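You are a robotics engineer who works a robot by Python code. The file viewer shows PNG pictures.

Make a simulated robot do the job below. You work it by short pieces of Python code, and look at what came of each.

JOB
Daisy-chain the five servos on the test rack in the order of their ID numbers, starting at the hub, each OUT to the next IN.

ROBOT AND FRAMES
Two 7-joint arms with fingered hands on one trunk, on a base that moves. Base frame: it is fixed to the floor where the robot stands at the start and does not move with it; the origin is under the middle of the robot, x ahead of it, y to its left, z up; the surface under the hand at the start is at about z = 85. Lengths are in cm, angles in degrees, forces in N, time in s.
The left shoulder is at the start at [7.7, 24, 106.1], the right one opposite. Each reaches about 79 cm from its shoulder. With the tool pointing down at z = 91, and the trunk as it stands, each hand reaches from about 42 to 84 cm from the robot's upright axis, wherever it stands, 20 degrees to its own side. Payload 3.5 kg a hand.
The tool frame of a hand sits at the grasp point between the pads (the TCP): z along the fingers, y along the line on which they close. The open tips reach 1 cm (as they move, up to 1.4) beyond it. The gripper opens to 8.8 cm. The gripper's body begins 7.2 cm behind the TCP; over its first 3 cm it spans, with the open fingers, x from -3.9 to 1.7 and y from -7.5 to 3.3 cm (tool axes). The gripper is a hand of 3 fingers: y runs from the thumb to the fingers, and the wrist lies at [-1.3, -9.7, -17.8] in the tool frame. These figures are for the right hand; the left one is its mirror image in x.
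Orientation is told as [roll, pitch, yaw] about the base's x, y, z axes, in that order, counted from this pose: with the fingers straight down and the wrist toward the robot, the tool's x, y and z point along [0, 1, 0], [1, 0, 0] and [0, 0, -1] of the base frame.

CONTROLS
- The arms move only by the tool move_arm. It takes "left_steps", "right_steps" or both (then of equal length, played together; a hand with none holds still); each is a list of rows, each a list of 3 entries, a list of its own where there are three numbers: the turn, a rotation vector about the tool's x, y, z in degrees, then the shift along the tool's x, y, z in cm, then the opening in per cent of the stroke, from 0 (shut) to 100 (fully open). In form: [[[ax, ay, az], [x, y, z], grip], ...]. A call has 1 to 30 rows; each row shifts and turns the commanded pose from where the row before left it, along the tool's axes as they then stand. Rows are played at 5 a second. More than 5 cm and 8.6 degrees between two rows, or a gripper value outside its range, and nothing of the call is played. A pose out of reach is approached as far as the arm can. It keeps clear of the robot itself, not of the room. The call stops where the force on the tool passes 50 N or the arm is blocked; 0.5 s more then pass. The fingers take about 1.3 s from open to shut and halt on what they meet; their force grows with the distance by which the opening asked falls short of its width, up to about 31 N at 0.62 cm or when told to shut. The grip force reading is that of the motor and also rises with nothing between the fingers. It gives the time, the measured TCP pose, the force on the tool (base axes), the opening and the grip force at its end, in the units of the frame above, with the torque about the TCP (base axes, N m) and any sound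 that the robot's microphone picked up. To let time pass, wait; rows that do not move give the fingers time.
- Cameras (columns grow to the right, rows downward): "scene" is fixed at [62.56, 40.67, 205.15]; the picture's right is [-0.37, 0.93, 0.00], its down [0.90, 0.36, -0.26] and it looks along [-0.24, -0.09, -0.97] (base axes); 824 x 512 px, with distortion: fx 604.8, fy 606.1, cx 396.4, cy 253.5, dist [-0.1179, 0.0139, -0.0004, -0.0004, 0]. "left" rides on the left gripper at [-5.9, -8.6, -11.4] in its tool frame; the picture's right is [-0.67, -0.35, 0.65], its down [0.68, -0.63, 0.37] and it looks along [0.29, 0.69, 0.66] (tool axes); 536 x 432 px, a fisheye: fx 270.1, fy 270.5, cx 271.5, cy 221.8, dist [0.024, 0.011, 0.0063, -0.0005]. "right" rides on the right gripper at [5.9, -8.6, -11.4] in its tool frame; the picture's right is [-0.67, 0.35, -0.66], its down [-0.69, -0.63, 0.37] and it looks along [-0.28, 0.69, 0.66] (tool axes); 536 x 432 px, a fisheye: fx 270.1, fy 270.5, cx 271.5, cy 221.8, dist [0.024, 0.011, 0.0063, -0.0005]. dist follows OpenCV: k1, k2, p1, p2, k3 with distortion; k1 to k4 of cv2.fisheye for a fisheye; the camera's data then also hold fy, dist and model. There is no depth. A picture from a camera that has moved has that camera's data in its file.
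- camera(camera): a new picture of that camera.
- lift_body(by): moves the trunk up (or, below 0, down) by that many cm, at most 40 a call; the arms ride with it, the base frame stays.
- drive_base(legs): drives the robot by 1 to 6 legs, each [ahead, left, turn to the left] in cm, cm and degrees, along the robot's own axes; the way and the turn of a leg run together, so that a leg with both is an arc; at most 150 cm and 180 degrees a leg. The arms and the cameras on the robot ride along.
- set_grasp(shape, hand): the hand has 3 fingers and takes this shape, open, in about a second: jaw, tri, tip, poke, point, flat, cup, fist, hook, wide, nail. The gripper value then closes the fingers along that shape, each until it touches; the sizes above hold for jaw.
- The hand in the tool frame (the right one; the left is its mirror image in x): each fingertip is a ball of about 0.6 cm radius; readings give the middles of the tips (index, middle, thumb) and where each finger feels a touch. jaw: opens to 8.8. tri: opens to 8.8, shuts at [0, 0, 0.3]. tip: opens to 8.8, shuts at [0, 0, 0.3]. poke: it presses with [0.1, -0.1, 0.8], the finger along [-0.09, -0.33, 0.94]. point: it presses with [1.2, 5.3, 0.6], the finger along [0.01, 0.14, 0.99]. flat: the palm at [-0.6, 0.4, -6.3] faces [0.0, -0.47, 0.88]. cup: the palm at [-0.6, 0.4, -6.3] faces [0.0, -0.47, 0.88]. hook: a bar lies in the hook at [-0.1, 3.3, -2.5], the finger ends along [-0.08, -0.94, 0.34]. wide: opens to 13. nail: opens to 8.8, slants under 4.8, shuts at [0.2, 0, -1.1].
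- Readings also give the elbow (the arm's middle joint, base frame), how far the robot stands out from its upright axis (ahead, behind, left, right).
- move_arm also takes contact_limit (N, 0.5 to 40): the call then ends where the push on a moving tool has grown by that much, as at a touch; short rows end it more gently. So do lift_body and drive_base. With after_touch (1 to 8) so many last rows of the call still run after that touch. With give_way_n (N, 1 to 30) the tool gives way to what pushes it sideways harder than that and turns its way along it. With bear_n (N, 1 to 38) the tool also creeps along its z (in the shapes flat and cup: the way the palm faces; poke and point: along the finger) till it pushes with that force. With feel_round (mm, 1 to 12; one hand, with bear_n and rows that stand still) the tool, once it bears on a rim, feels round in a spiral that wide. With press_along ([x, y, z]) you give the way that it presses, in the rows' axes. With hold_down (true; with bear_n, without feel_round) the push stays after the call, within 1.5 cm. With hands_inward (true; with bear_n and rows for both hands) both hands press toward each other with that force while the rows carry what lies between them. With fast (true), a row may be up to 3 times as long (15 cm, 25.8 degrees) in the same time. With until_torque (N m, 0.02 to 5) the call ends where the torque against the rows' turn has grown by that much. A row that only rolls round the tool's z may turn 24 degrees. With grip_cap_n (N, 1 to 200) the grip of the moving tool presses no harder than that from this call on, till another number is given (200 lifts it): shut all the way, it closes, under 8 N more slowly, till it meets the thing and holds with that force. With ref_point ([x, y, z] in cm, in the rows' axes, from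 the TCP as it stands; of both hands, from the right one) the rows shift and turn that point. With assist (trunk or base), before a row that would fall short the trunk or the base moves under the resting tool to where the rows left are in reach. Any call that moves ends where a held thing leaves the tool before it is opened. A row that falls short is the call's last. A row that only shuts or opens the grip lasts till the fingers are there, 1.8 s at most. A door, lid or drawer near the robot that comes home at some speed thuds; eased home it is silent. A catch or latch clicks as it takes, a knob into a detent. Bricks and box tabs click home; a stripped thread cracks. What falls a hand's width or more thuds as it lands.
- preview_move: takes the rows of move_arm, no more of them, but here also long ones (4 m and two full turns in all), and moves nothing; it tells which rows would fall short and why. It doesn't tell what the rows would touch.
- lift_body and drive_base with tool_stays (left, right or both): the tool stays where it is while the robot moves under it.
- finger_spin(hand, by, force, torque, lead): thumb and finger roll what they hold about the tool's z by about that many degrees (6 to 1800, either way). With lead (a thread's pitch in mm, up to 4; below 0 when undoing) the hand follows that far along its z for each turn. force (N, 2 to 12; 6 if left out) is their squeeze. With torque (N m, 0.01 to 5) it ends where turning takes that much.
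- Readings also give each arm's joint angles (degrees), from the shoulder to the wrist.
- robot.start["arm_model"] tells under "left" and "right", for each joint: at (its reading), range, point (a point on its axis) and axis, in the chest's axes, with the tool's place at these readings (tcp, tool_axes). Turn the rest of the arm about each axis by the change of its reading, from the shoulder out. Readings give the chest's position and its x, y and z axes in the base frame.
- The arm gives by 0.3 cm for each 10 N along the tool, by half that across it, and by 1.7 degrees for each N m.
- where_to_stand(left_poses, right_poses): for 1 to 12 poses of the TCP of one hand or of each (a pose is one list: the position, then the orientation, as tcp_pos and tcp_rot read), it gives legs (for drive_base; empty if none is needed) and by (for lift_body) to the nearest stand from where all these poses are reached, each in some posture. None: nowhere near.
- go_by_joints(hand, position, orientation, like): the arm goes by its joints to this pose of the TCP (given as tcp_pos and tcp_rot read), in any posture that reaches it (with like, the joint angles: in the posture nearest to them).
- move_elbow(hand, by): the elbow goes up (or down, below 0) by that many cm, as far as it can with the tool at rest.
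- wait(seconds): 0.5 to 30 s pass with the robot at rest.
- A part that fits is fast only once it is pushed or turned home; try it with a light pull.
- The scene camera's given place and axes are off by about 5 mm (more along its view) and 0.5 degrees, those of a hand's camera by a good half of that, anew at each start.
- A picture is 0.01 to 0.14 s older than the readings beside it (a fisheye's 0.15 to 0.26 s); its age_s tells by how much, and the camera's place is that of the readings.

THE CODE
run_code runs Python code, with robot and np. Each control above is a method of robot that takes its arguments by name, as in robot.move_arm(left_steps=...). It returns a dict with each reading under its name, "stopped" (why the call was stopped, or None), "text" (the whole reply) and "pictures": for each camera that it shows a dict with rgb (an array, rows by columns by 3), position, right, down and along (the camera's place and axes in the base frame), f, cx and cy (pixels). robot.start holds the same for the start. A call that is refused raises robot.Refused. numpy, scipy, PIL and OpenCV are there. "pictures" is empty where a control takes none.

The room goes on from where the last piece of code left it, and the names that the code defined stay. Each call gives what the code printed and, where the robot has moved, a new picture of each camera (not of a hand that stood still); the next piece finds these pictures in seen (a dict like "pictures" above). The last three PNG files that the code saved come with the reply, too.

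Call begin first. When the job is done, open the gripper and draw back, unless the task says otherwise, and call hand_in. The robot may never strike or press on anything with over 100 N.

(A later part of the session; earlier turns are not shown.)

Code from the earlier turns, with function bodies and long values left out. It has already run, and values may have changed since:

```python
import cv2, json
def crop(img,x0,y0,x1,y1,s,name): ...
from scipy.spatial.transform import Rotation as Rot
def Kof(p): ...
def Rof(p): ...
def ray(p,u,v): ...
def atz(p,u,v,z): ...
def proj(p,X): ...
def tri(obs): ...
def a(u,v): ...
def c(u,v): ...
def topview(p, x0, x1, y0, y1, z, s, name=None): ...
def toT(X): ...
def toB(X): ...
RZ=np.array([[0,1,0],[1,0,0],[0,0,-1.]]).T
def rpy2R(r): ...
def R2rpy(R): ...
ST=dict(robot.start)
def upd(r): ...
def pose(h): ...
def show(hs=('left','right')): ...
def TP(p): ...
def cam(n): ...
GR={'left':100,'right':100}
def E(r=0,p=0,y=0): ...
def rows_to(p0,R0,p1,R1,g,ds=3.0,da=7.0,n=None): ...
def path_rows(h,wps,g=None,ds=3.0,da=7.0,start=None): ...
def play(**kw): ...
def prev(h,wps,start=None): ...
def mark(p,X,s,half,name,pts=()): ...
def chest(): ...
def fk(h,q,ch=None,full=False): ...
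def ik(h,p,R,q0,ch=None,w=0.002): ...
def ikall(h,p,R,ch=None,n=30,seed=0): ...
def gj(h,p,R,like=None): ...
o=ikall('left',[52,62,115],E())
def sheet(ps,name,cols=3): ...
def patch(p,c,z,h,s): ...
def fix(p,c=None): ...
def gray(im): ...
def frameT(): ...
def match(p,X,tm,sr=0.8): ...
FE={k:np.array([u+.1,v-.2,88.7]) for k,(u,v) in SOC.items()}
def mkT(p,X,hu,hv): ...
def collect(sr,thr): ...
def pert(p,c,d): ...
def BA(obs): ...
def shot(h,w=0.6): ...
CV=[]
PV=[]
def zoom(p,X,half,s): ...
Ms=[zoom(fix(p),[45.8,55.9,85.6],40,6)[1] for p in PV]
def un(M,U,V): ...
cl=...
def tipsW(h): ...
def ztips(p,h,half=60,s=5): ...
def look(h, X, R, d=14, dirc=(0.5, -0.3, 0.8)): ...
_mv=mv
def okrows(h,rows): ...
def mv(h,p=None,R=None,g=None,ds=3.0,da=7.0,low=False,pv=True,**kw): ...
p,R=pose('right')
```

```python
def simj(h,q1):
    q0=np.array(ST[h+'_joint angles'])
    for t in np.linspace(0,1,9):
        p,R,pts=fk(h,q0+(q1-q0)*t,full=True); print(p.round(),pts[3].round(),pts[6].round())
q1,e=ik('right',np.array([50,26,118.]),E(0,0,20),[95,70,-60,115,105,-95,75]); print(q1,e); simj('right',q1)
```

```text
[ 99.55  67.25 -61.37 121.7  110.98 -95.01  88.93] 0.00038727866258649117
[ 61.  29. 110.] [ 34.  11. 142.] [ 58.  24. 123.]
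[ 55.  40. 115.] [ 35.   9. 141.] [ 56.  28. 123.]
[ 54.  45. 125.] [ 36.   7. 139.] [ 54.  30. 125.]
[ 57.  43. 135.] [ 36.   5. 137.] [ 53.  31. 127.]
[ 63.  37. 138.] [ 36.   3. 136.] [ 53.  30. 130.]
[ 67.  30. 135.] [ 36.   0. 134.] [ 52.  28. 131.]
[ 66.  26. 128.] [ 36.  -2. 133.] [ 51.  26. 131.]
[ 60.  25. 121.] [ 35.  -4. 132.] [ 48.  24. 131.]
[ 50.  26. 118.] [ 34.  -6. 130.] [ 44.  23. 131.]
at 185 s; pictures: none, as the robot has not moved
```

```python
gj('right',[50,26,118],E(0,0,20),like=q1); show()
for R in [E(0,0,-45),E(-35,0,0),E(0,-30,0),E(0,25,0),E(40,0,-25)]:
    p=look('right',[62,38,88],R,19); p[2]=max(p[2],94); print(p)
    try:
        mv('right',p+[0,0,3],R); mv('right',p,R); CV.append(shot('right')); print(ST['right_joint angles'])
    except RuntimeError as e: print(e)
mv('right',[50,18,108],E(20,0,0))
D=BA(collect(0.6,0.62)); D=BA(collect(0.4,0.62))
for k in FE: print(k,FE[k])
print(D); show()
for k,l in cl.items():
    print(k,*tri([(fix(PV[i]),*un(Ms[i],U%480,Vv%480)) for i,(U,Vv) in zip((0,1,3,4),l)]))
```

```text
left [ 55.05  64.01 105.98] [-0.4 -0.1  0. ] F [0.11 0.5  0.  ] open 1.45 g 0.1 J [91.2, 86.9, -83.1, 122.1, 86.5, -70.3, 84.9]
right [ 49.97  26.01 117.98] [-0.1  0.2 20. ] F [-1.01 -0.32  0.3 ] open 1.39 g 0.0 J [100.4, 68.1, -61.8, 122.2, 111.7, -94.7, 88.8]
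stopped None base [ 6.38 36.66] 23.7 clock 189.6
[51.99 31.19 94.  ]
[116.4, 22.5, -119.0, 101.9, 106.9, -86.5, 172.2]
[59.74 29.91 97.19]
[113.5, 21.5, -114.9, 87.9, 98.6, -95.0, 111.4]
[58.6 26.1 94. ]
[90.3, 46.7, -108.7, 118.4, 35.3, -96.4, 151.9]
[61.17 26.1  94.  ]
[99.2, 40.8, -103.2, 78.3, 114.4, -69.0, 76.4]
[55.31 29.01 94.  ]
[73.5, 56.3, -88.1, 123.2, 35.6, -74.7, 168.1]
243 med px 0.03791808993662471 cal {'left': array([ 0.03,  0.15,  0.57, -0.38, -0.19, -0.06]), 'right': array([-0.23,  0.04, -0.1 ,  0.37,  0.32,  0.13])}
243 med px 0.03853103350759568 cal {'left': array([ 0.03,  0.15,  0.57, -0.38, -0.19, -0.06]), 'right': array([-0.23,  0.04, -0.1 ,  0.37,  0.32,  0.14])}
oh [67.48 46.94 88.59]
i1 [58.45 49.44 88.59]
o1 [58.47 46.84 88.6 ]
i2 [67.69 28.54 88.62]
o2 [67.72 25.94 88.62]
i3 [58.67 28.43 88.62]
o3 [58.7  25.83 88.63]
i4 [67.57 39.04 88.61]
o4 [67.6  36.45 88.61]
i5 [58.56 38.94 88.62]
L1 [55.2  48.14 85.74]
LH [64.2  48.2  85.74]
L2 [64.39 27.17 85.76]
L3 [55.4  27.1  85.77]
L4 [64.28 37.65 85.76]
L5 [55.09 37.49 85.76]
[[ 0.07  0.02  0.07 -0.02 -0.05 -0.01]
 [ 0.   -0.03  0.   -0.01 -0.    0.01]
 [-0.04  0.   -0.02  0.01  0.02  0.02]
 [ 0.03 -0.02 -0.   -0.01 -0.    0.04]
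 [ 0.03 -0.01  0.02 -0.02 -0.01 -0.01]
 [-0.03  0.11  0.07  0.04  0.02 -0.05]
 [ 0.    0.03  0.04  0.02 -0.01 -0.05]
 [-0.03 -0.04 -0.   -0.04  0.02  0.03]
 [ 0.03 -0.04 -0.02 -0.02 -0.03  0.02]
 [-0.03 -0.04 -0.01 -0.01  0.02  0.  ]
 [ 0.03  0.07 -0.01  0.01 -0.03 -0.05]
 [ 0.05 -0.13 -0.01 -0.06 -0.02  0.03]
 [-0.05 -0.15 -0.01 -0.03  0.02 -0.02]
 [ 0.01  0.04 -0.03  0.06 -0.   -0.  ]
 [ 0.02  0.    0.01 -0.01 -0.03  0.03]
 [ 0.01  0.02  0.01 -0.01 -0.05  0.  ]
 [-0.01 -0.01 -0.03  0.    0.01 -0.01]
 [-0.01 -0.01 -0.03 -0.02  0.04 -0.01]
 [-0.    0.03 -0.03  0.02  0.    0.06]
 [ 0.01 -0.02  0.03 -0.03  0.01  0.02]
 [-0.01  0.09  0.05 -0.02 -0.01 -0.06]
 [-0.03 -0.01 -0.02 -0.03  0.03  0.02]
 [-0.05 -0.    0.    0.01  0.02 -0.01]
 [ 0.06  0.12  0.01  0.02 -0.09  0.01]
 [-0.03 -0.05 -0.03 -0.   -0.   -0.02]
 [-0.02  0.02 -0.01  0.02  0.02  0.04]
 [ 0.08  0.02  0.11  0.06 -0.01  0.05]]
left [ 54.96  63.88 105.96] [-0.4 -0.1  0. ] F [-0.32  1.01  0.7 ] open 1.45 g 0.1 J [90.7, 87.1, -81.9, 122.1, 87.1, -71.0, 84.8]
right [ 50.16  17.99 107.86] [19.8  0.2  0. ] F [0.4  0.92 0.4 ] open 1.39 g 0.0 J [91.9, 89.8, -80.7, 133.6, 85.3, -58.6, 99.0]
stopped None base [ 6.38 36.66] 23.7 clock 211.4
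B- [47.17 55.16 85.61] [array([-1.1, -0.8]), array([0. , 0.7]), array([-0.5, -0.4]), array([ 0.8, -0.9])]
B+ [46.96 56.34 85.61] [array([-1.6, -0.4]), array([-0.2,  0.7]), array([-0.1, -0.2]), array([ 0.7, -1.3])]
F- [45.5  54.89 85.58] [array([-0.9, -0.4]), array([0.2, 0.8]), array([-0.3, -0.5]), array([ 0.1, -0.8])]
F+ [45.3  56.03 85.62] [array([-2.1, -0.9]), array([0.4, 0.8]), array([-0.1, -0.1]), array([ 0.7, -1. ])]
N- [44.77 54.89 85.45] [array([-0.9, -0.6]), array([0.2, 1.3]), array([-0.5, -0.5]), array([-0.2, -1.2])]
N+ [44.61 55.8  85.4 ] [array([-1.2,  0.1]), array([0.2, 0.6]), array([-0. , -0.6]), array([ 0.4, -1.1])]
at 211 s; pictures: scene, right
```

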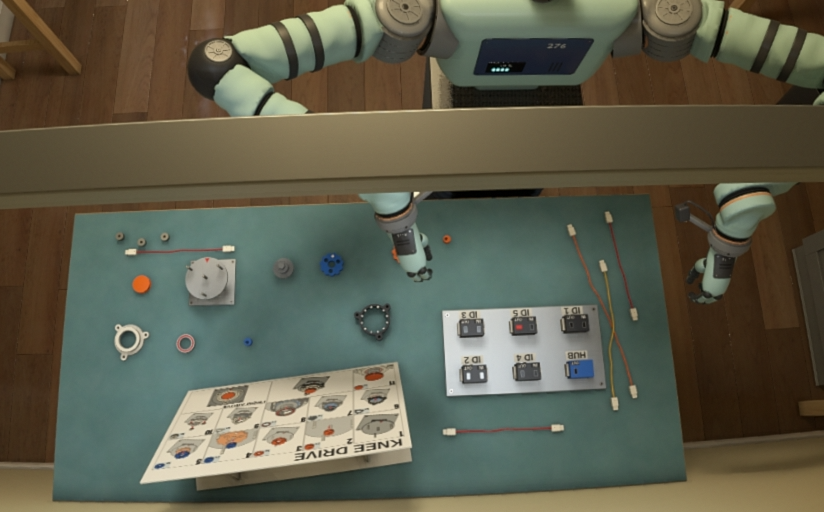

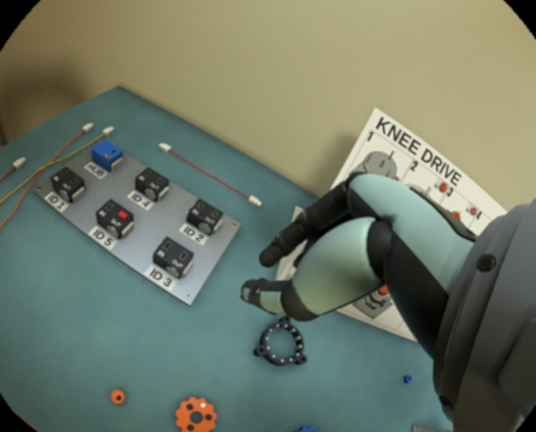

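```python
ZT=84.85
def boxv(a,b,z0,z1): return np.array([[x*a/2,y*b/2,z] for z in(z0,z1) for x,y in((-1,-1),(1,-1),(1,1),(-1,1))])
BODY=boxv(.8,1.2,-.85,.85); NOSE=boxv(.45,.95,.85,1.62)
EDG=[(0,1),(1,2),(2,3),(3,0),(4,5),(5,6),(6,7),(7,4),(0,4),(1,5),(2,6),(3,7)]
FAC=[((0,1,2,3),(0,0,-1)),((4,5,6,7),(0,0,1)),((0,1,5,4),(0,-1,0)),((1,2,6,5),(1,0,0)),((2,3,7,6),(0,1,0)),((3,0,4,7),(-1,0,0))]
def flatR(yaw):
    a=np.radians(yaw); z=np.array([np.cos(a),np.sin(a),0]); x=np.array([0,0,1.]); return np.array([x,np.cross(z,x),z]).T
def draw(p,c,R,half=30,s=8,gain=1.0,extra=(),ctr=None,col=(255,0,255)):
    p=fix(p); im,M=zoom(p,c if ctr is None else ctr,half,s); im=cv2.convertScaleAbs(im,alpha=gain)
    if R is not None:
      for B in (BODY,NOSE):
        W=c+B@R.T; uv=proj(p,W)*s+M[:,2]
        for f,n in FAC:
            if (R@np.array(n))@(p['position']-W[f[0]])>0: cv2.polylines(im,[(uv[list(f)]*16).astype(np.int32)],True,col,1,cv2.LINE_AA,4)
    for L in extra:
        uv=proj(p,L)*s+M[:,2]; cv2.polylines(im,[(uv*16).astype(np.int32)],True,(0,255,0),1,cv2.LINE_AA,4)
    return im
def sil(p,c,R,M,shape,s):
    m=np.zeros(shape,np.uint8)
    for B in (BODY,NOSE):
        uv=proj(p,c+B@R.T)*s+M[:,2]
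        cv2.fillConvexPoly(m,cv2.convexHull((uv*256).astype(np.int32)),255,cv2.LINE_AA,8)
    return cv2.GaussianBlur(m.astype(np.float32)/255,(0,0),0.8*s)
def cream(im):
    f=im.astype(np.float32)+4; r,g,b=f[...,0],f[...,1],f[...,2]
    bg=np.median(r/g); m=np.clip((r/g-bg)/(0.8*(1.07-bg)),0,1)
    sat=np.clip((r/b-1.55)/0.3,0,1)
    return m*(1-sat)*np.clip((r-35)/20,0,1)
def fitflat(ps,u,v,yaw,z=None,freez=False):
    z=ZT+.4 if z is None else z
    ps=[fix(p) for p in ps]; dat=[]
    for p in ps:
        half=int(2.8/np.linalg.norm(p['position']-[u,v,z])*p['f'])+3; s=3
        im,M=zoom(p,[u,v,z],half,s); dat.append((p,M,cream(im),s))
    def f(x):
        return np.concatenate([(sil(p,np.array([x[0],x[1],x[3] if freez else z]),flatR(x[2]*30),M,m.shape,s)-m).ravel() for p,M,m,s in dat])
    x=np.array([u,v,yaw/30,z])
    for it in range(14):
        r=f(x); st=0.15 if it<6 else 0.04
        J=np.stack([(f(x+st*e)-f(x-st*e))/2/st for e in np.eye(4)],1)
        x=x-np.linalg.solve(J.T@J+1e-3*np.eye(4),J.T@r)
    return np.array([x[0],x[1],x[3] if freez else z]),x[2]*30
c_,y_=fitflat([PV[i] for i in (0,1,3,4)],46.2,55.6,190,freez=True); print(c_,y_)
ims=[draw(PV[i],c_,flatR(y_)) for i in (0,1,3,4)]
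mv('left',[59,66,94],E(),g=30); A1=shot('left')
mv('left',[62,64,92],E(0,0,-40)); A2=shot('left')
c1,y1=fitflat([A1,A2],56,61.3,7); print(c1,y1)
sheet(ims+[draw(p,c1,flatR(y1)) for p in (A1,A2)],'a.png')
```

```text
[46.24 55.6  85.32] 190.1675194951078
[55.93 61.04 85.25] 8.683104823878843
at 216 s; pictures: scene, left, a.png
```

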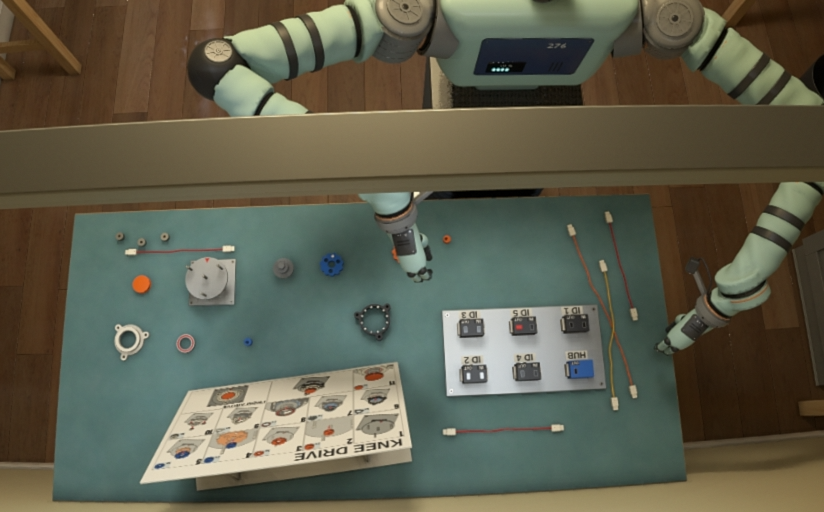

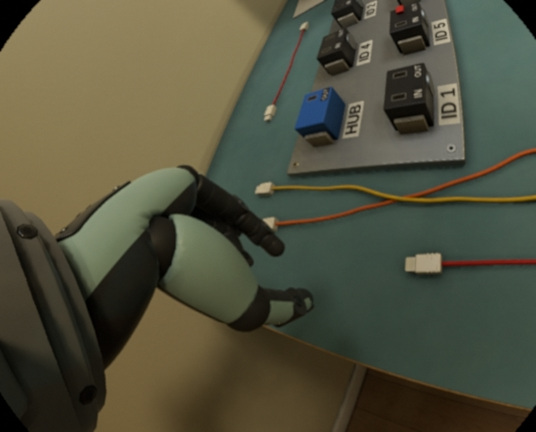

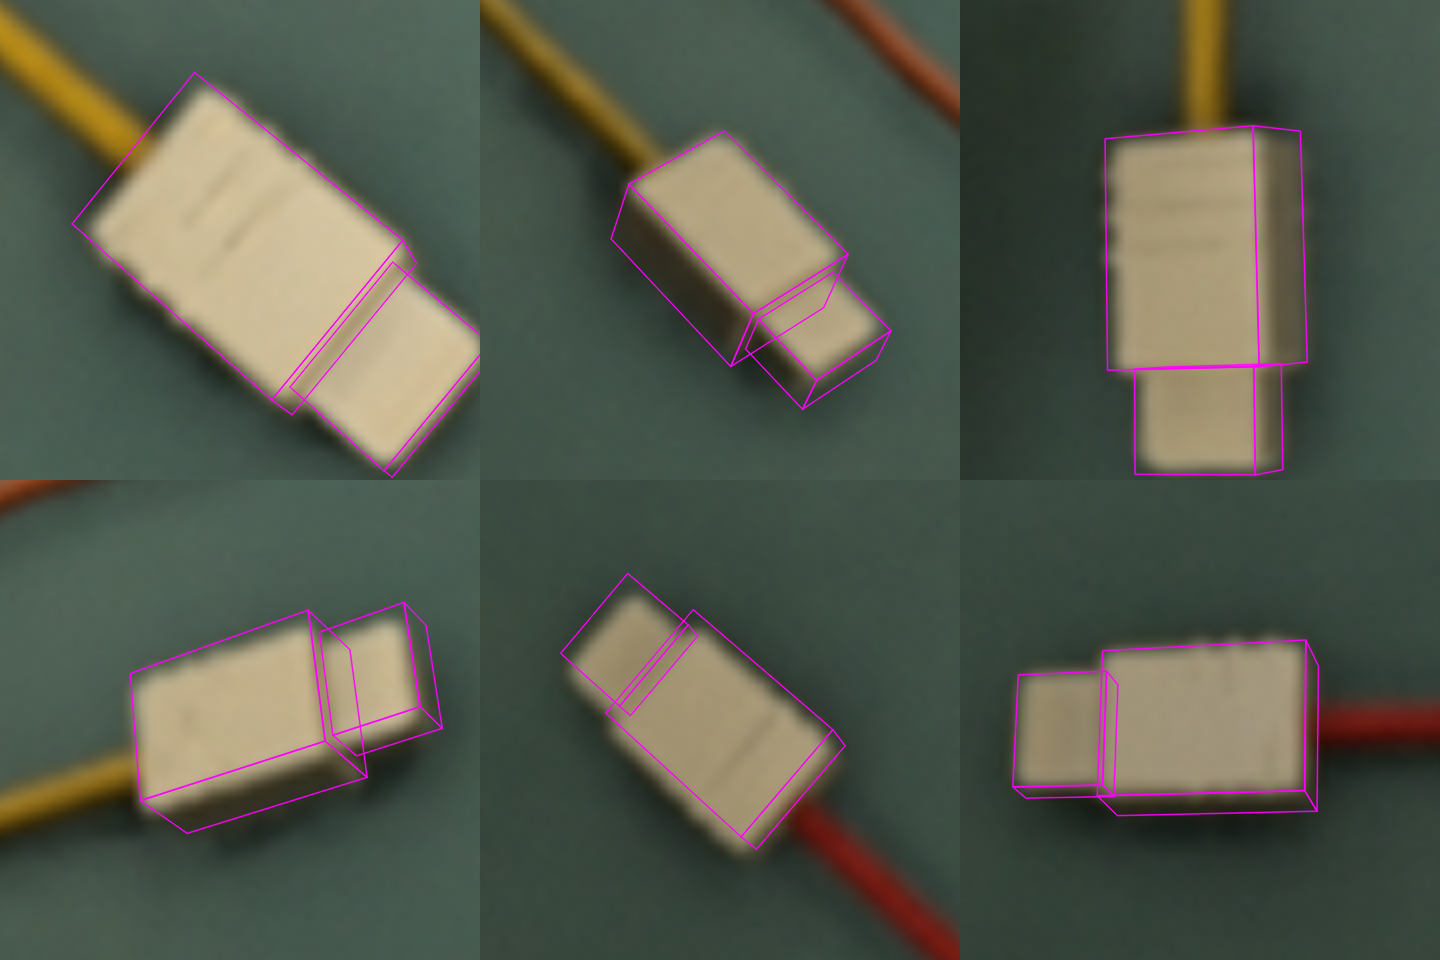

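```python
NOSE=boxv(.42,.92,.85,1.57); ZT=84.88
PIN=np.array([0,0,.25])
def tcp_for(X,R): return np.array(X,float)-R@PIN
Rp=E(45,0,y1-90)
for o in ikall('left',tcp_for(c1,Rp),Rp)[:8]: print(round(o[0]),o[1].round(),o[2].round())
mv('left',[56,61,98],E(0,0,-60))
print(okrows('left',path_rows('left',[([56,61,95],Rp),(tcp_for(c1+[0,0,.2],Rp),Rp)])))
mv('left',[56,61,93],Rp,g=30); show(['left']); print(toT(ST['left_elbow']))
```

```text
36 [  9.  25.  -2. 108.  71. -69. -69.] [15. 73. 92.]
36 [ 10.  30.  -5. 108.  71. -64. -67.] [15. 75. 93.]
36 [ 10.  16.   6. 108.  71. -79. -73.] [15. 69. 90.]
36 [ 10.  15.   6. 108.  71. -79. -73.] [15. 69. 90.]
36 [ 12.  41. -15. 108.  69. -52. -61.] [16. 80. 96.]
36 [ 18.  55. -30. 108.  64. -37. -51.] [ 19.  84. 102.]
35 [ 37.  70. -60. 109.  38. -19. -17.] [ 23.  87. 110.]
34 [ 46.  73. -72. 110.  18. -16.   5.] [ 25.  87. 113.]
(True, 'every row is in reach')
left [55.98 60.88 93.02] [ 44.9  -0.4 -81.3] F [0.28 0.64 0.9 ] open 2.75 g 0.0 J [49.1, 80.1, -65.8, 118.6, 43.1, -21.5, -9.8]
stopped None base [ 6.38 36.66] 23.7 clock 219.2
[ 24.01  88.07 116.97]
at 219 s; pictures: scene, left
```

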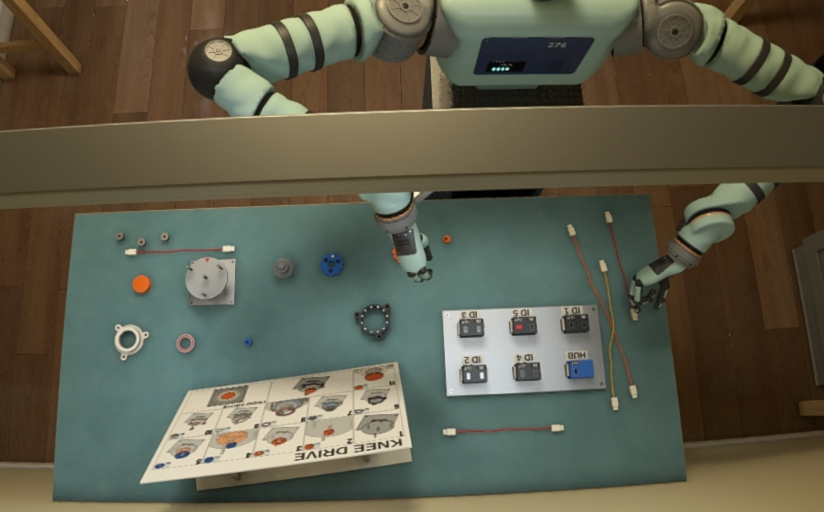

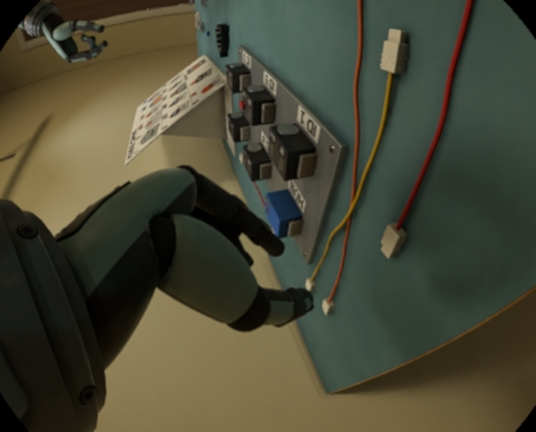

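```python
Rr=E(20,0,30); p=look('right',[56,61,85.5],Rr,20); print(p); p[2]=max(p[2],94)
mv('right',[58,40,100],Rr); mv('right',p,Rr)
nose=flatR(y1)[:,2]
G=c1-0.15*nose
mv('left',tcp_for([G[0],G[1],87.5],Rp),Rp)
r=mv('left',tcp_for([G[0],G[1],85.2],Rp),Rp,ds=0.15,contact_limit=2.5,chk=False)
print(r['text'][:700]); print(tipsW('left'))
b1=shot('right'); b2=shot('left',0)
sheet([draw(b1,c1,flatR(y1),40,7,1.5),draw(b2,c1,flatR(y1),40,7,1.5)],'a.png',2)
```

```text
[59.91 48.56 84.74]
STOP stopped in row 15 (left hand): the force on the tool changed by as much as was asked; the commanded pose now lies on the row's line, as far along as the tool got
clock: 228.0
left_tcp_pos: [26.42, 78.03, 85.98]
left_tcp_rot: [45.0, 0.1, -57.7]
left_force: [0.8, 0.3, -0.2]
left_moment: [-0.02, 0.0, 0.0]
left_opening: 2.78
left_gripper_force: 0.0
left_shape: tip
left_fingertips: [[-0.05, 1.84, 0.31], [0.7, -0.32, -3.95], [0.03, -2.05, 0.16]]
left_joint angles: [37.9, 71.5, -62.1, 111.7, 31.3, -19.4, -9.9]
left_elbow: [-13.22, 89.2, 111.33]
right_tcp_pos: [35.31, 68.55, 93.79]
right_tcp_rot: [20.2, -0.2, 53.6]
right_force: [-0.4, 0.5, -0.5]
right_moment: [-0.03, 0.0, 0.04]
right_opening: 1.39
right_gripper_force: 0.0
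right_shape: tip
right_fingertips: [[0.03, 1.17, 0.28], [-0.73, -0.31, -3.97], [-0.01, -1.35, 0.21]]
right_joint angles: [86.6, 23.6, -84.
[[55.91 59.14 85.72]
 [53.13 60.89 89.27]
 [55.27 62.97 85.89]]
at 229 s; pictures: scene, right, left, a.png
```

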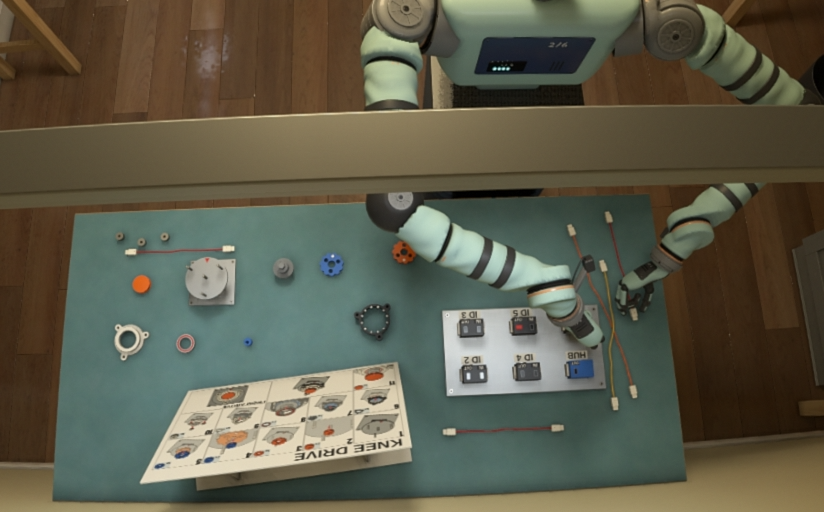

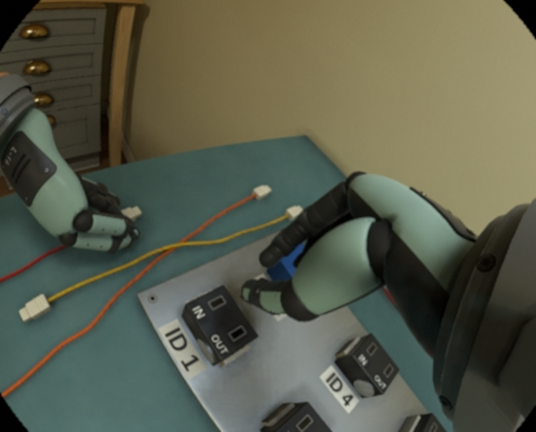

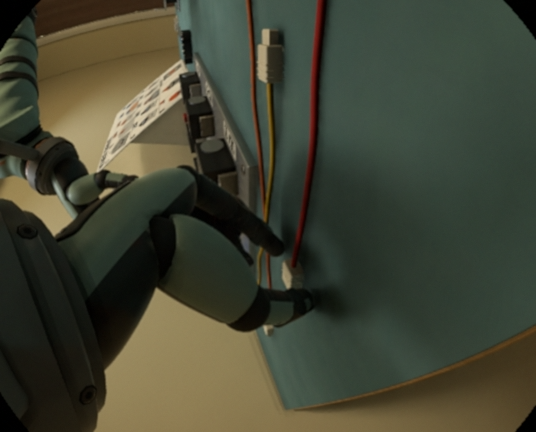

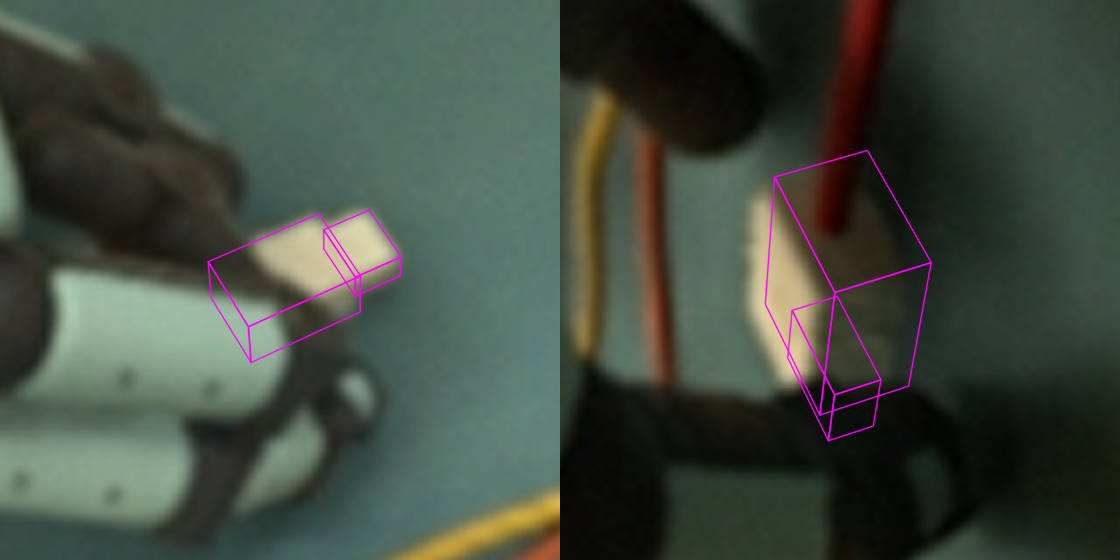

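```python
def nudge(h,d,g=None,still=2,rot=None,n=1,**kw):
    if g is not None: GR[h]=g
    _,R=pose(h); rv=np.zeros(3) if rot is None else R.T@np.array(rot,float)
    rows=[[(rv/n).tolist(),(R.T@np.array(d,float)/n).tolist(),GR[h]]]*n+[[[0,0,0],[0,0,0],GR[h]]]*still
    r=play(**{h+'_steps':rows},**kw)
    if r['stopped']: print('STOP',r['stopped'])
    return r
def F(h): return toT(ST[h+'_force'])
def st(h,r=None):
    print(pose(h)[0],R2rpy(pose(h)[1]),'F',F(h),'open',ST[h+'_opening'],'g',ST[h+'_gripper_force'],'tips',np.array(ST[h+'_fingertips'])[[0,2]].ravel(), [l for l in ST['text'].split('\n') if 'touch' in l or 'sound' in l or 'heard' in l or 'click' in l])
for i in range(3):
    nudge('left',[0,0,-.1],still=4); st('left')
    if F('left')[2]>2: break
print(ST['text'])
```

```text
[55.49 61.04 85.97] [ 45.1   0.  -81.4] F [-0.46  1.19  3.  ] open 2.82 g 0.0 tips [-0.05  1.84  0.31  0.04 -1.91  0.16] ['left_touch: [[-0.23, 2.03, 0.99], -, [-0.19, -2.22, 1.01]]']
clock: 229.9
left_tcp_pos: [26.41, 78.15, 85.97]
left_tcp_rot: [45.1, 0.0, -57.8]
left_force: [-0.9, 0.9, 3.0]
left_mean force: [-0.42, 0.03, 1.32]
left_moment: [0.07, -0.01, 0.01]
left_opening: 2.82
left_gripper_force: 0.0
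left_shape: tip
left_fingertips: [[-0.05, 1.84, 0.31], [0.7, -0.32, -3.95], [0.04, -1.91, 0.16]]
left_touch: [[-0.23, 2.03, 0.99], -, [-0.19, -2.22, 1.01]]
left_joint angles: [37.8, 71.4, -62.0, 111.6, 31.1, -19.4, -9.9]
left_elbow: [-13.22, 89.2, 111.33]
right_tcp_pos: [35.3, 68.54, 93.8]
right_tcp_rot: [20.2, -0.2, 53.6]
right_force: [-0.5, -1.0, 0.6]
right_mean force: [-0.17, 0.26, -0.06]
right_moment: [0.01, 0.02, -0.01]
right_opening: 1.39
right_gripper_force: 0.1
right_shape: tip
right_fingertips: [[0.03, 1.17, 0.28], [-0.73, -0.31, -3.97], [-0.01, -1.35, 0.21]]
right_joint angles: [86.6, 23.6, -84.0, 75.0, 81.6, -42.9, 66.3]
right_elbow: [33.32, 28.02, 117.09]
left joints allow a turn about the tool's z of: [280.0, -90.0]
trunk travel left (down, up): [-27.2, 18.2]
robot x, y, heading: [-8.83, 36.15, 23.7]
stands out: [58.8, 24.5, 56.9, 31.4]
chest position: [-9.23, 36.35, 119.65]
chest axes: [[0.9124, 0.3988, -0.092], [-0.4007, 0.9162, -0.0013], [0.0838, 0.038, 0.9958]]
stops so far: 1, the hardest at 56 N
at 230 s; pictures: scene
```

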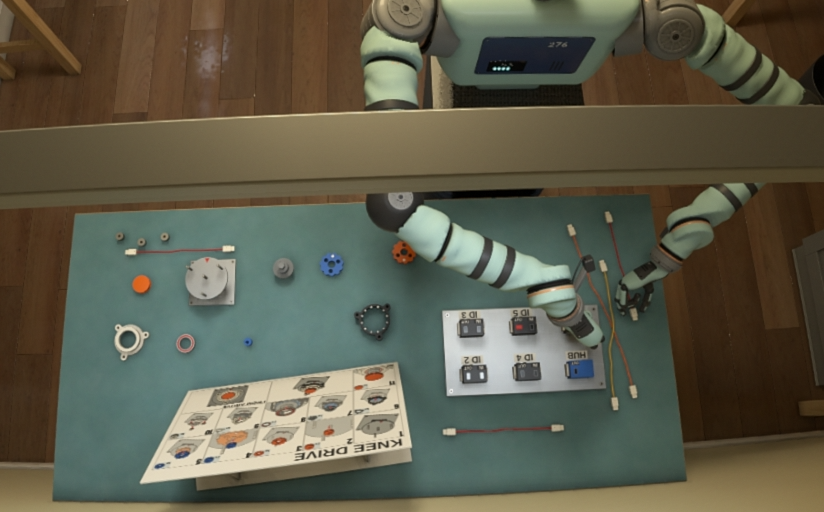

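```python
def F(h):
    k=h+'_mean force'
    return toT(ST[k] if (k+':') in ST['text'] else ST[h+'_force'])
r=nudge('left',[0,0,0],g=0,still=3,grip_cap_n=6); st('left')
r=nudge('left',[0,0,0],g=0,still=2,grip_cap_n=15); st('left')
r=nudge('left',[0,0,2.4],n=4,still=2); st('left')
b1=shot('right'); b2=shot('left',0)
cc=c1+[0,0,2.4]
sheet([draw(b1,cc,flatR(y1),40,7,1.5),draw(b2,cc,flatR(y1),40,7,1.5)],'a.png',2)
```

```text
[55.25 60.79 86.  ] [ 45.   -0.2 -81.4] F [ 0.14 -0.58  2.93] open 0.23 g 5.5 tips [ 0.    1.21  0.57 -0.01 -0.96  0.4 ] ['left_touch: [[-0.17, 1.18, 0.89], -, [-0.03, -0.5, 0.23]]']
[55.3  60.82 85.98] [ 45.   -0.2 -81.4] F [ 0.52 -1.29  4.09] open 0.57 g 14.8 tips [ 0.06  1.06  0.32 -0.01 -0.89  0.18] ['left_touch: [[-0.12, 0.84, 0.47], -, [-0.01, -0.47, 0.22]]']
[55.28 60.94 88.18] [ 45.    0.  -81.3] F [-0.25 -0.18  0.47] open 0.68 g 6.4 tips [ 0.    0.86  0.4  -0.11 -1.04  0.23] ['left_touch: [[-0.11, 0.63, 0.4], -, [-0.06, -0.56, 0.2]]']
at 234 s; pictures: scene, left, a.png
```

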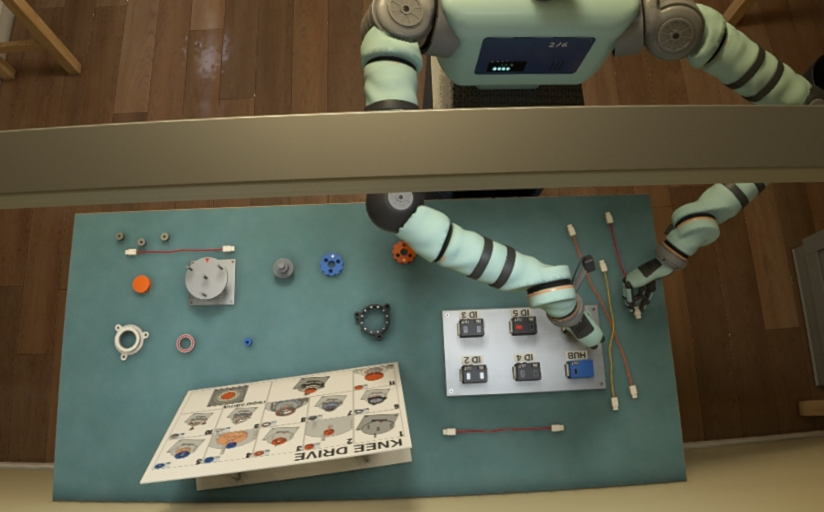

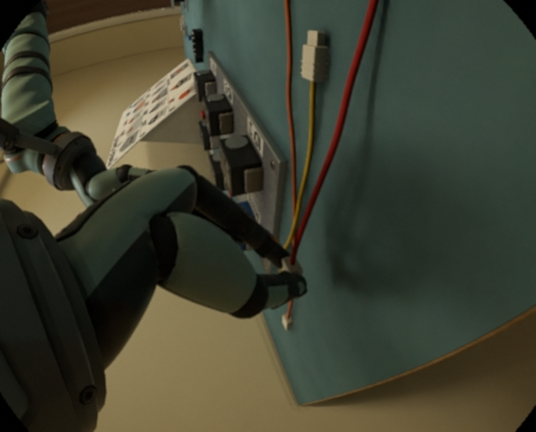

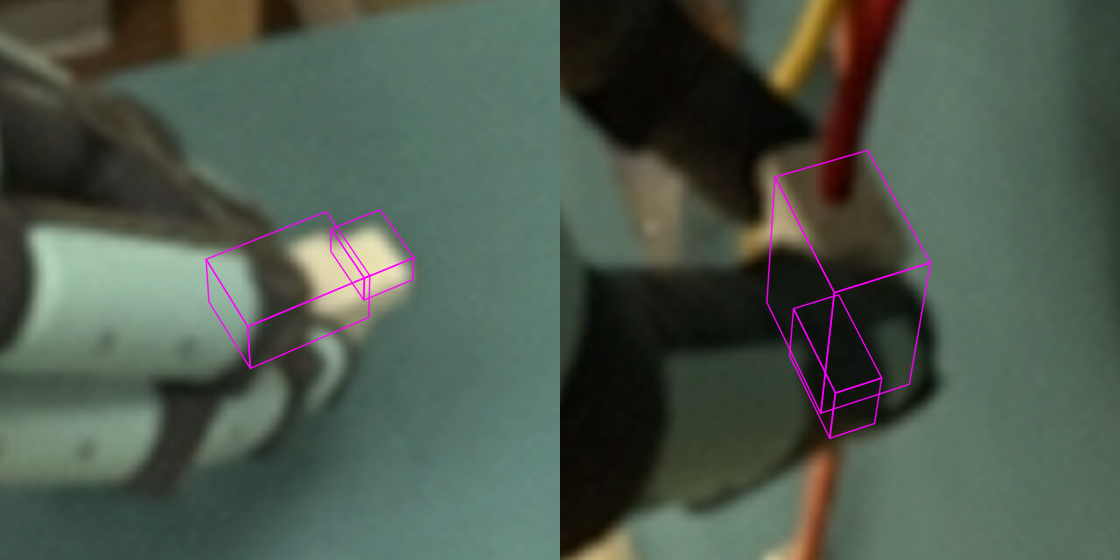

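```python
mv('right',[58,36,100],E(20,0,20))
mv('left',[52,60.5,97],ds=1.5); st('left')
b0=shot('right')
mv('left',[48,58,110],E(0,0,-50),ds=1.5,da=4); st('left')
b1=shot('right')
sheet([b0,b1],'a.png',2)
```

```text
[52.07 60.37 97.08] [ 45.    0.1 -81.7] F [-0.29  0.34 -0.3 ] open 0.56 g 6.7 tips [ 0.    0.86  0.4   0.01 -0.98  0.27] ['left_touch: [[0.0, 0.65, 0.39], -, [-0.06, -0.62, 0.27]]']
[ 48.01  58.1  109.92] [ -0.2  -0.3 -49.7] F [-0.07 -0.41 -0.2 ] open 0.59 g 6.2 tips [ 0.03  1.02  0.4  -0.13 -0.88  0.24] ['left_touch: [[-0.05, 0.77, 0.39], -, [-0.09, -0.53, 0.3]]']
at 243 s; pictures: scene, right, left, a.png
```

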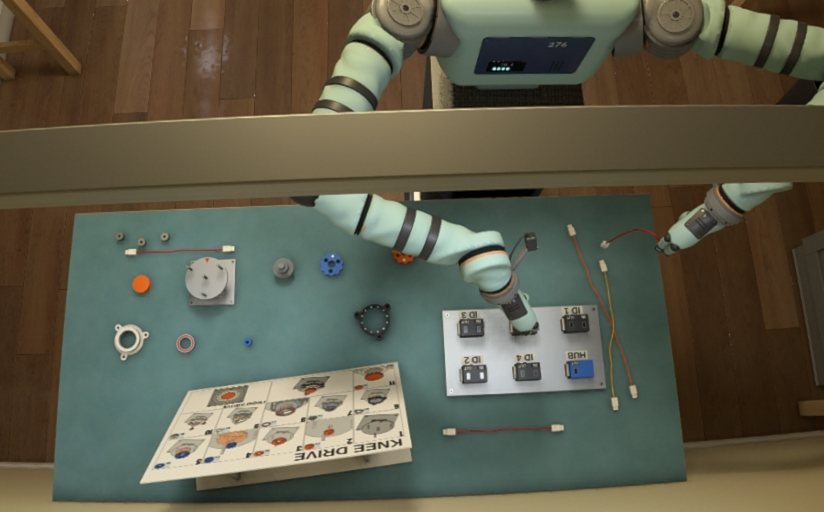

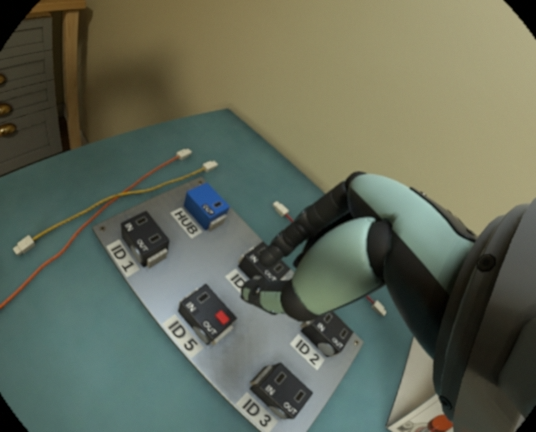

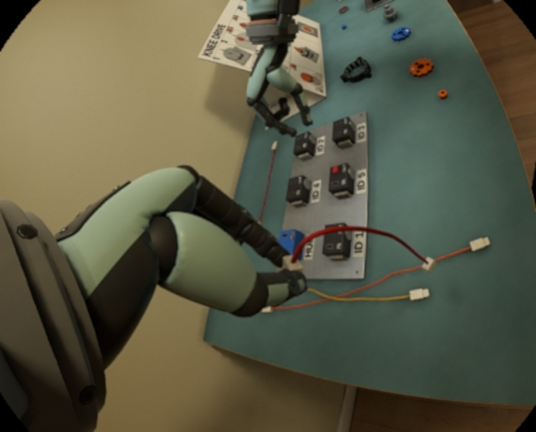

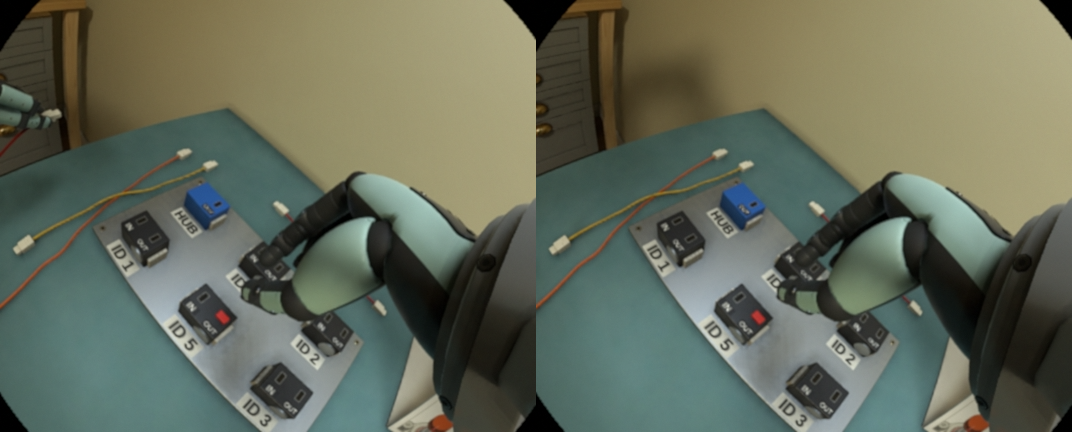

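```python
mv('right',[50,22,104],E(20,0,20))
mv('left',[47,48,108],E(0,0,0),ds=1.5,da=4)
mv('left',[47,48,106],E(-45,0,0),ds=1.5,da=4); st('left')
mv('right',[50,28,104],E(45,0,20))
b1=shot('right',1.5); b2=shot('left',0)
sheet([b1,b2],'a.png',2); show()
```

```text
[ 46.83  48.21 105.97] [-45.    0.4   0.3] F [ 0.71  0.13 -1.  ] open 0.6 g 6.6 tips [ 0.03  1.02  0.4  -0.04 -1.01  0.21] ['left_touch: [[0.03, 0.63, 0.4], -, [-0.01, -0.48, 0.19]]']
left [ 46.82  48.21 105.97] [-45.    0.4   0.3] F [-0.29  0.34  0.2 ] open 0.6 g 6.8 J [64.7, 84.1, -63.0, 140.6, 57.2, -43.4, 122.4]
right [ 50.15  28.04 103.97] [44.8  0.  19.6] F [ 0.26 -0.66 -1.  ] open 1.39 g 0.0 J [77.5, 76.4, -79.1, 121.6, 95.6, -23.5, 62.9]
stopped None base [ 6.38 36.66] 23.7 clock 254.7
at 255 s; pictures: scene, right, left, a.png
```

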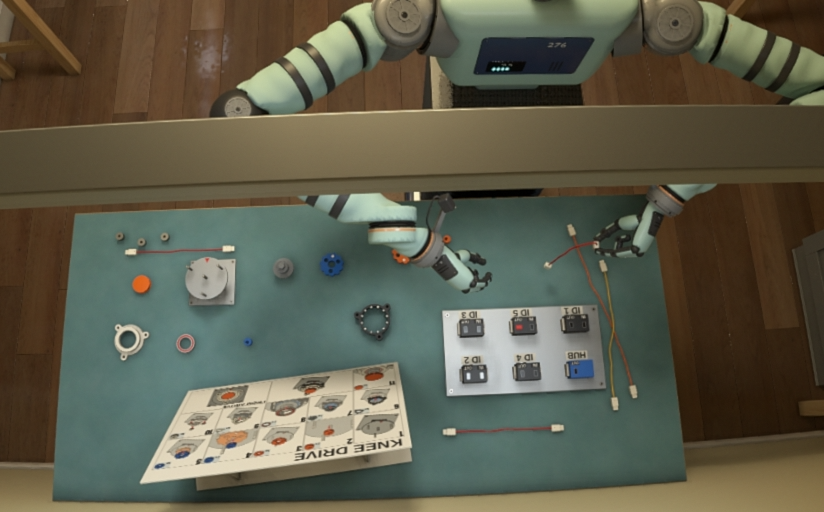

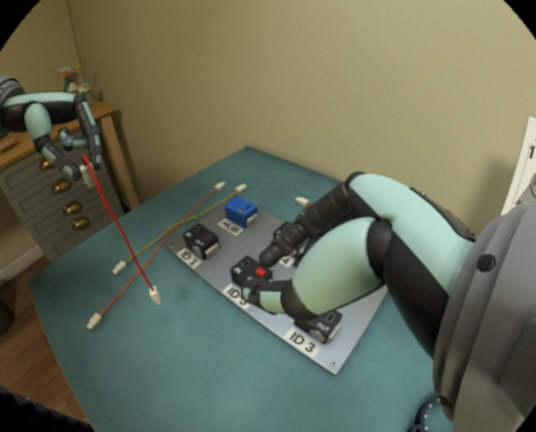

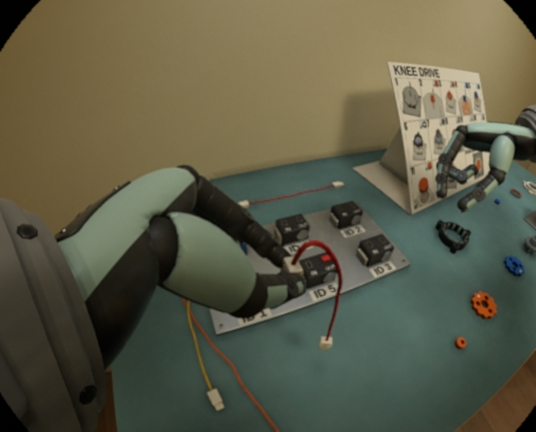

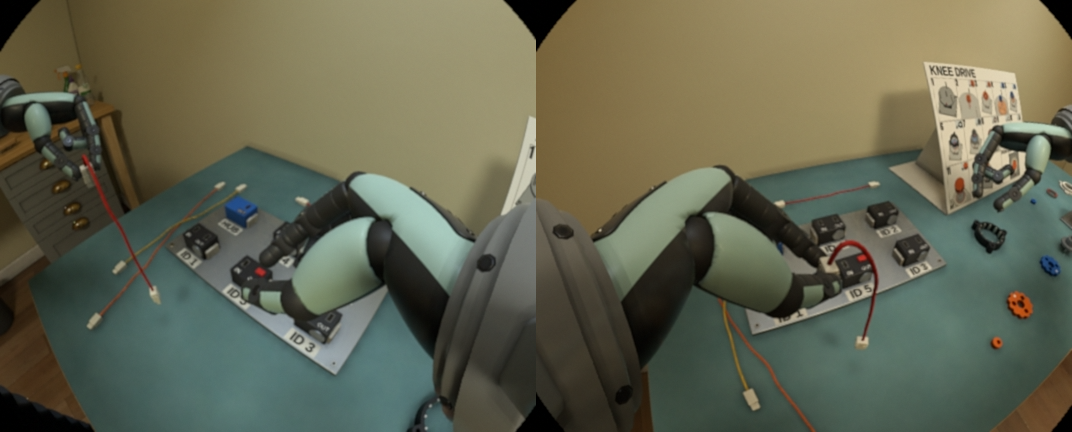

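```python
X2,e=tri([(fix(b1),155,295),(fix(b2),326,342)]); print(X2,e)
X1=pose('left')[0]+pose('left')[1]@PIN; print(X1)
def downR(yaw=0,tu=0,tv=0):
    # plug nose down, wide axis along u at yaw 0
    return Rot.from_euler('xyz',[tu,tv,yaw],degrees=True).as_matrix()@RZ
sheet([draw(b1,X1,downR()),draw(b2,X1,downR()),draw(b1,X2,downR()),draw(b2,X2,downR())],'a.png',2)
```

```text
[46.75 42.52 90.57] [array([ 0.3, -0.4]), array([0.3, 0.5])]
[ 46.82  48.03 105.79]
at 255 s; pictures: a.png
```

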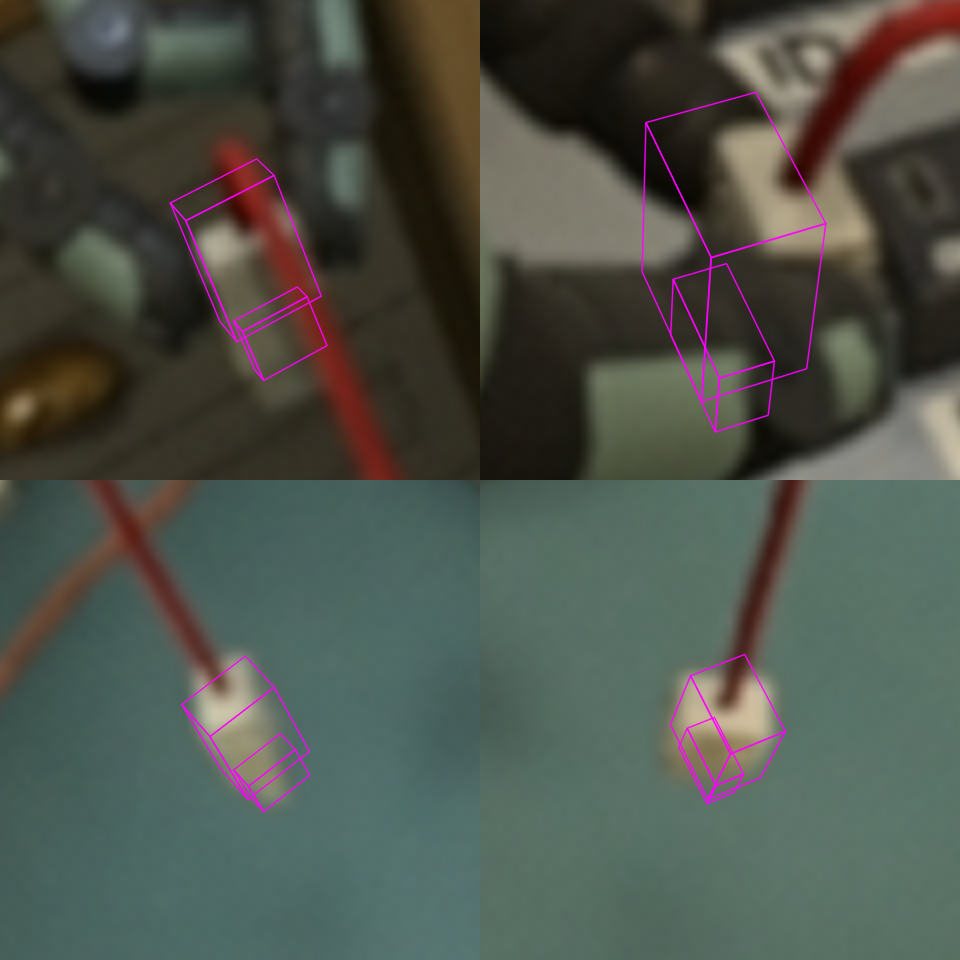

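```python
mv('right',[52,35,94],E(35,0,20))
ser=[shot('right',1.0) for i in range(3)]; ser2=[shot('left',0.5) for i in range(3)]
sheet([draw(p,X2,None) for p in ser+ser2],'a.png',3)
```

```text
at 261 s; pictures: scene, right, a.png
```

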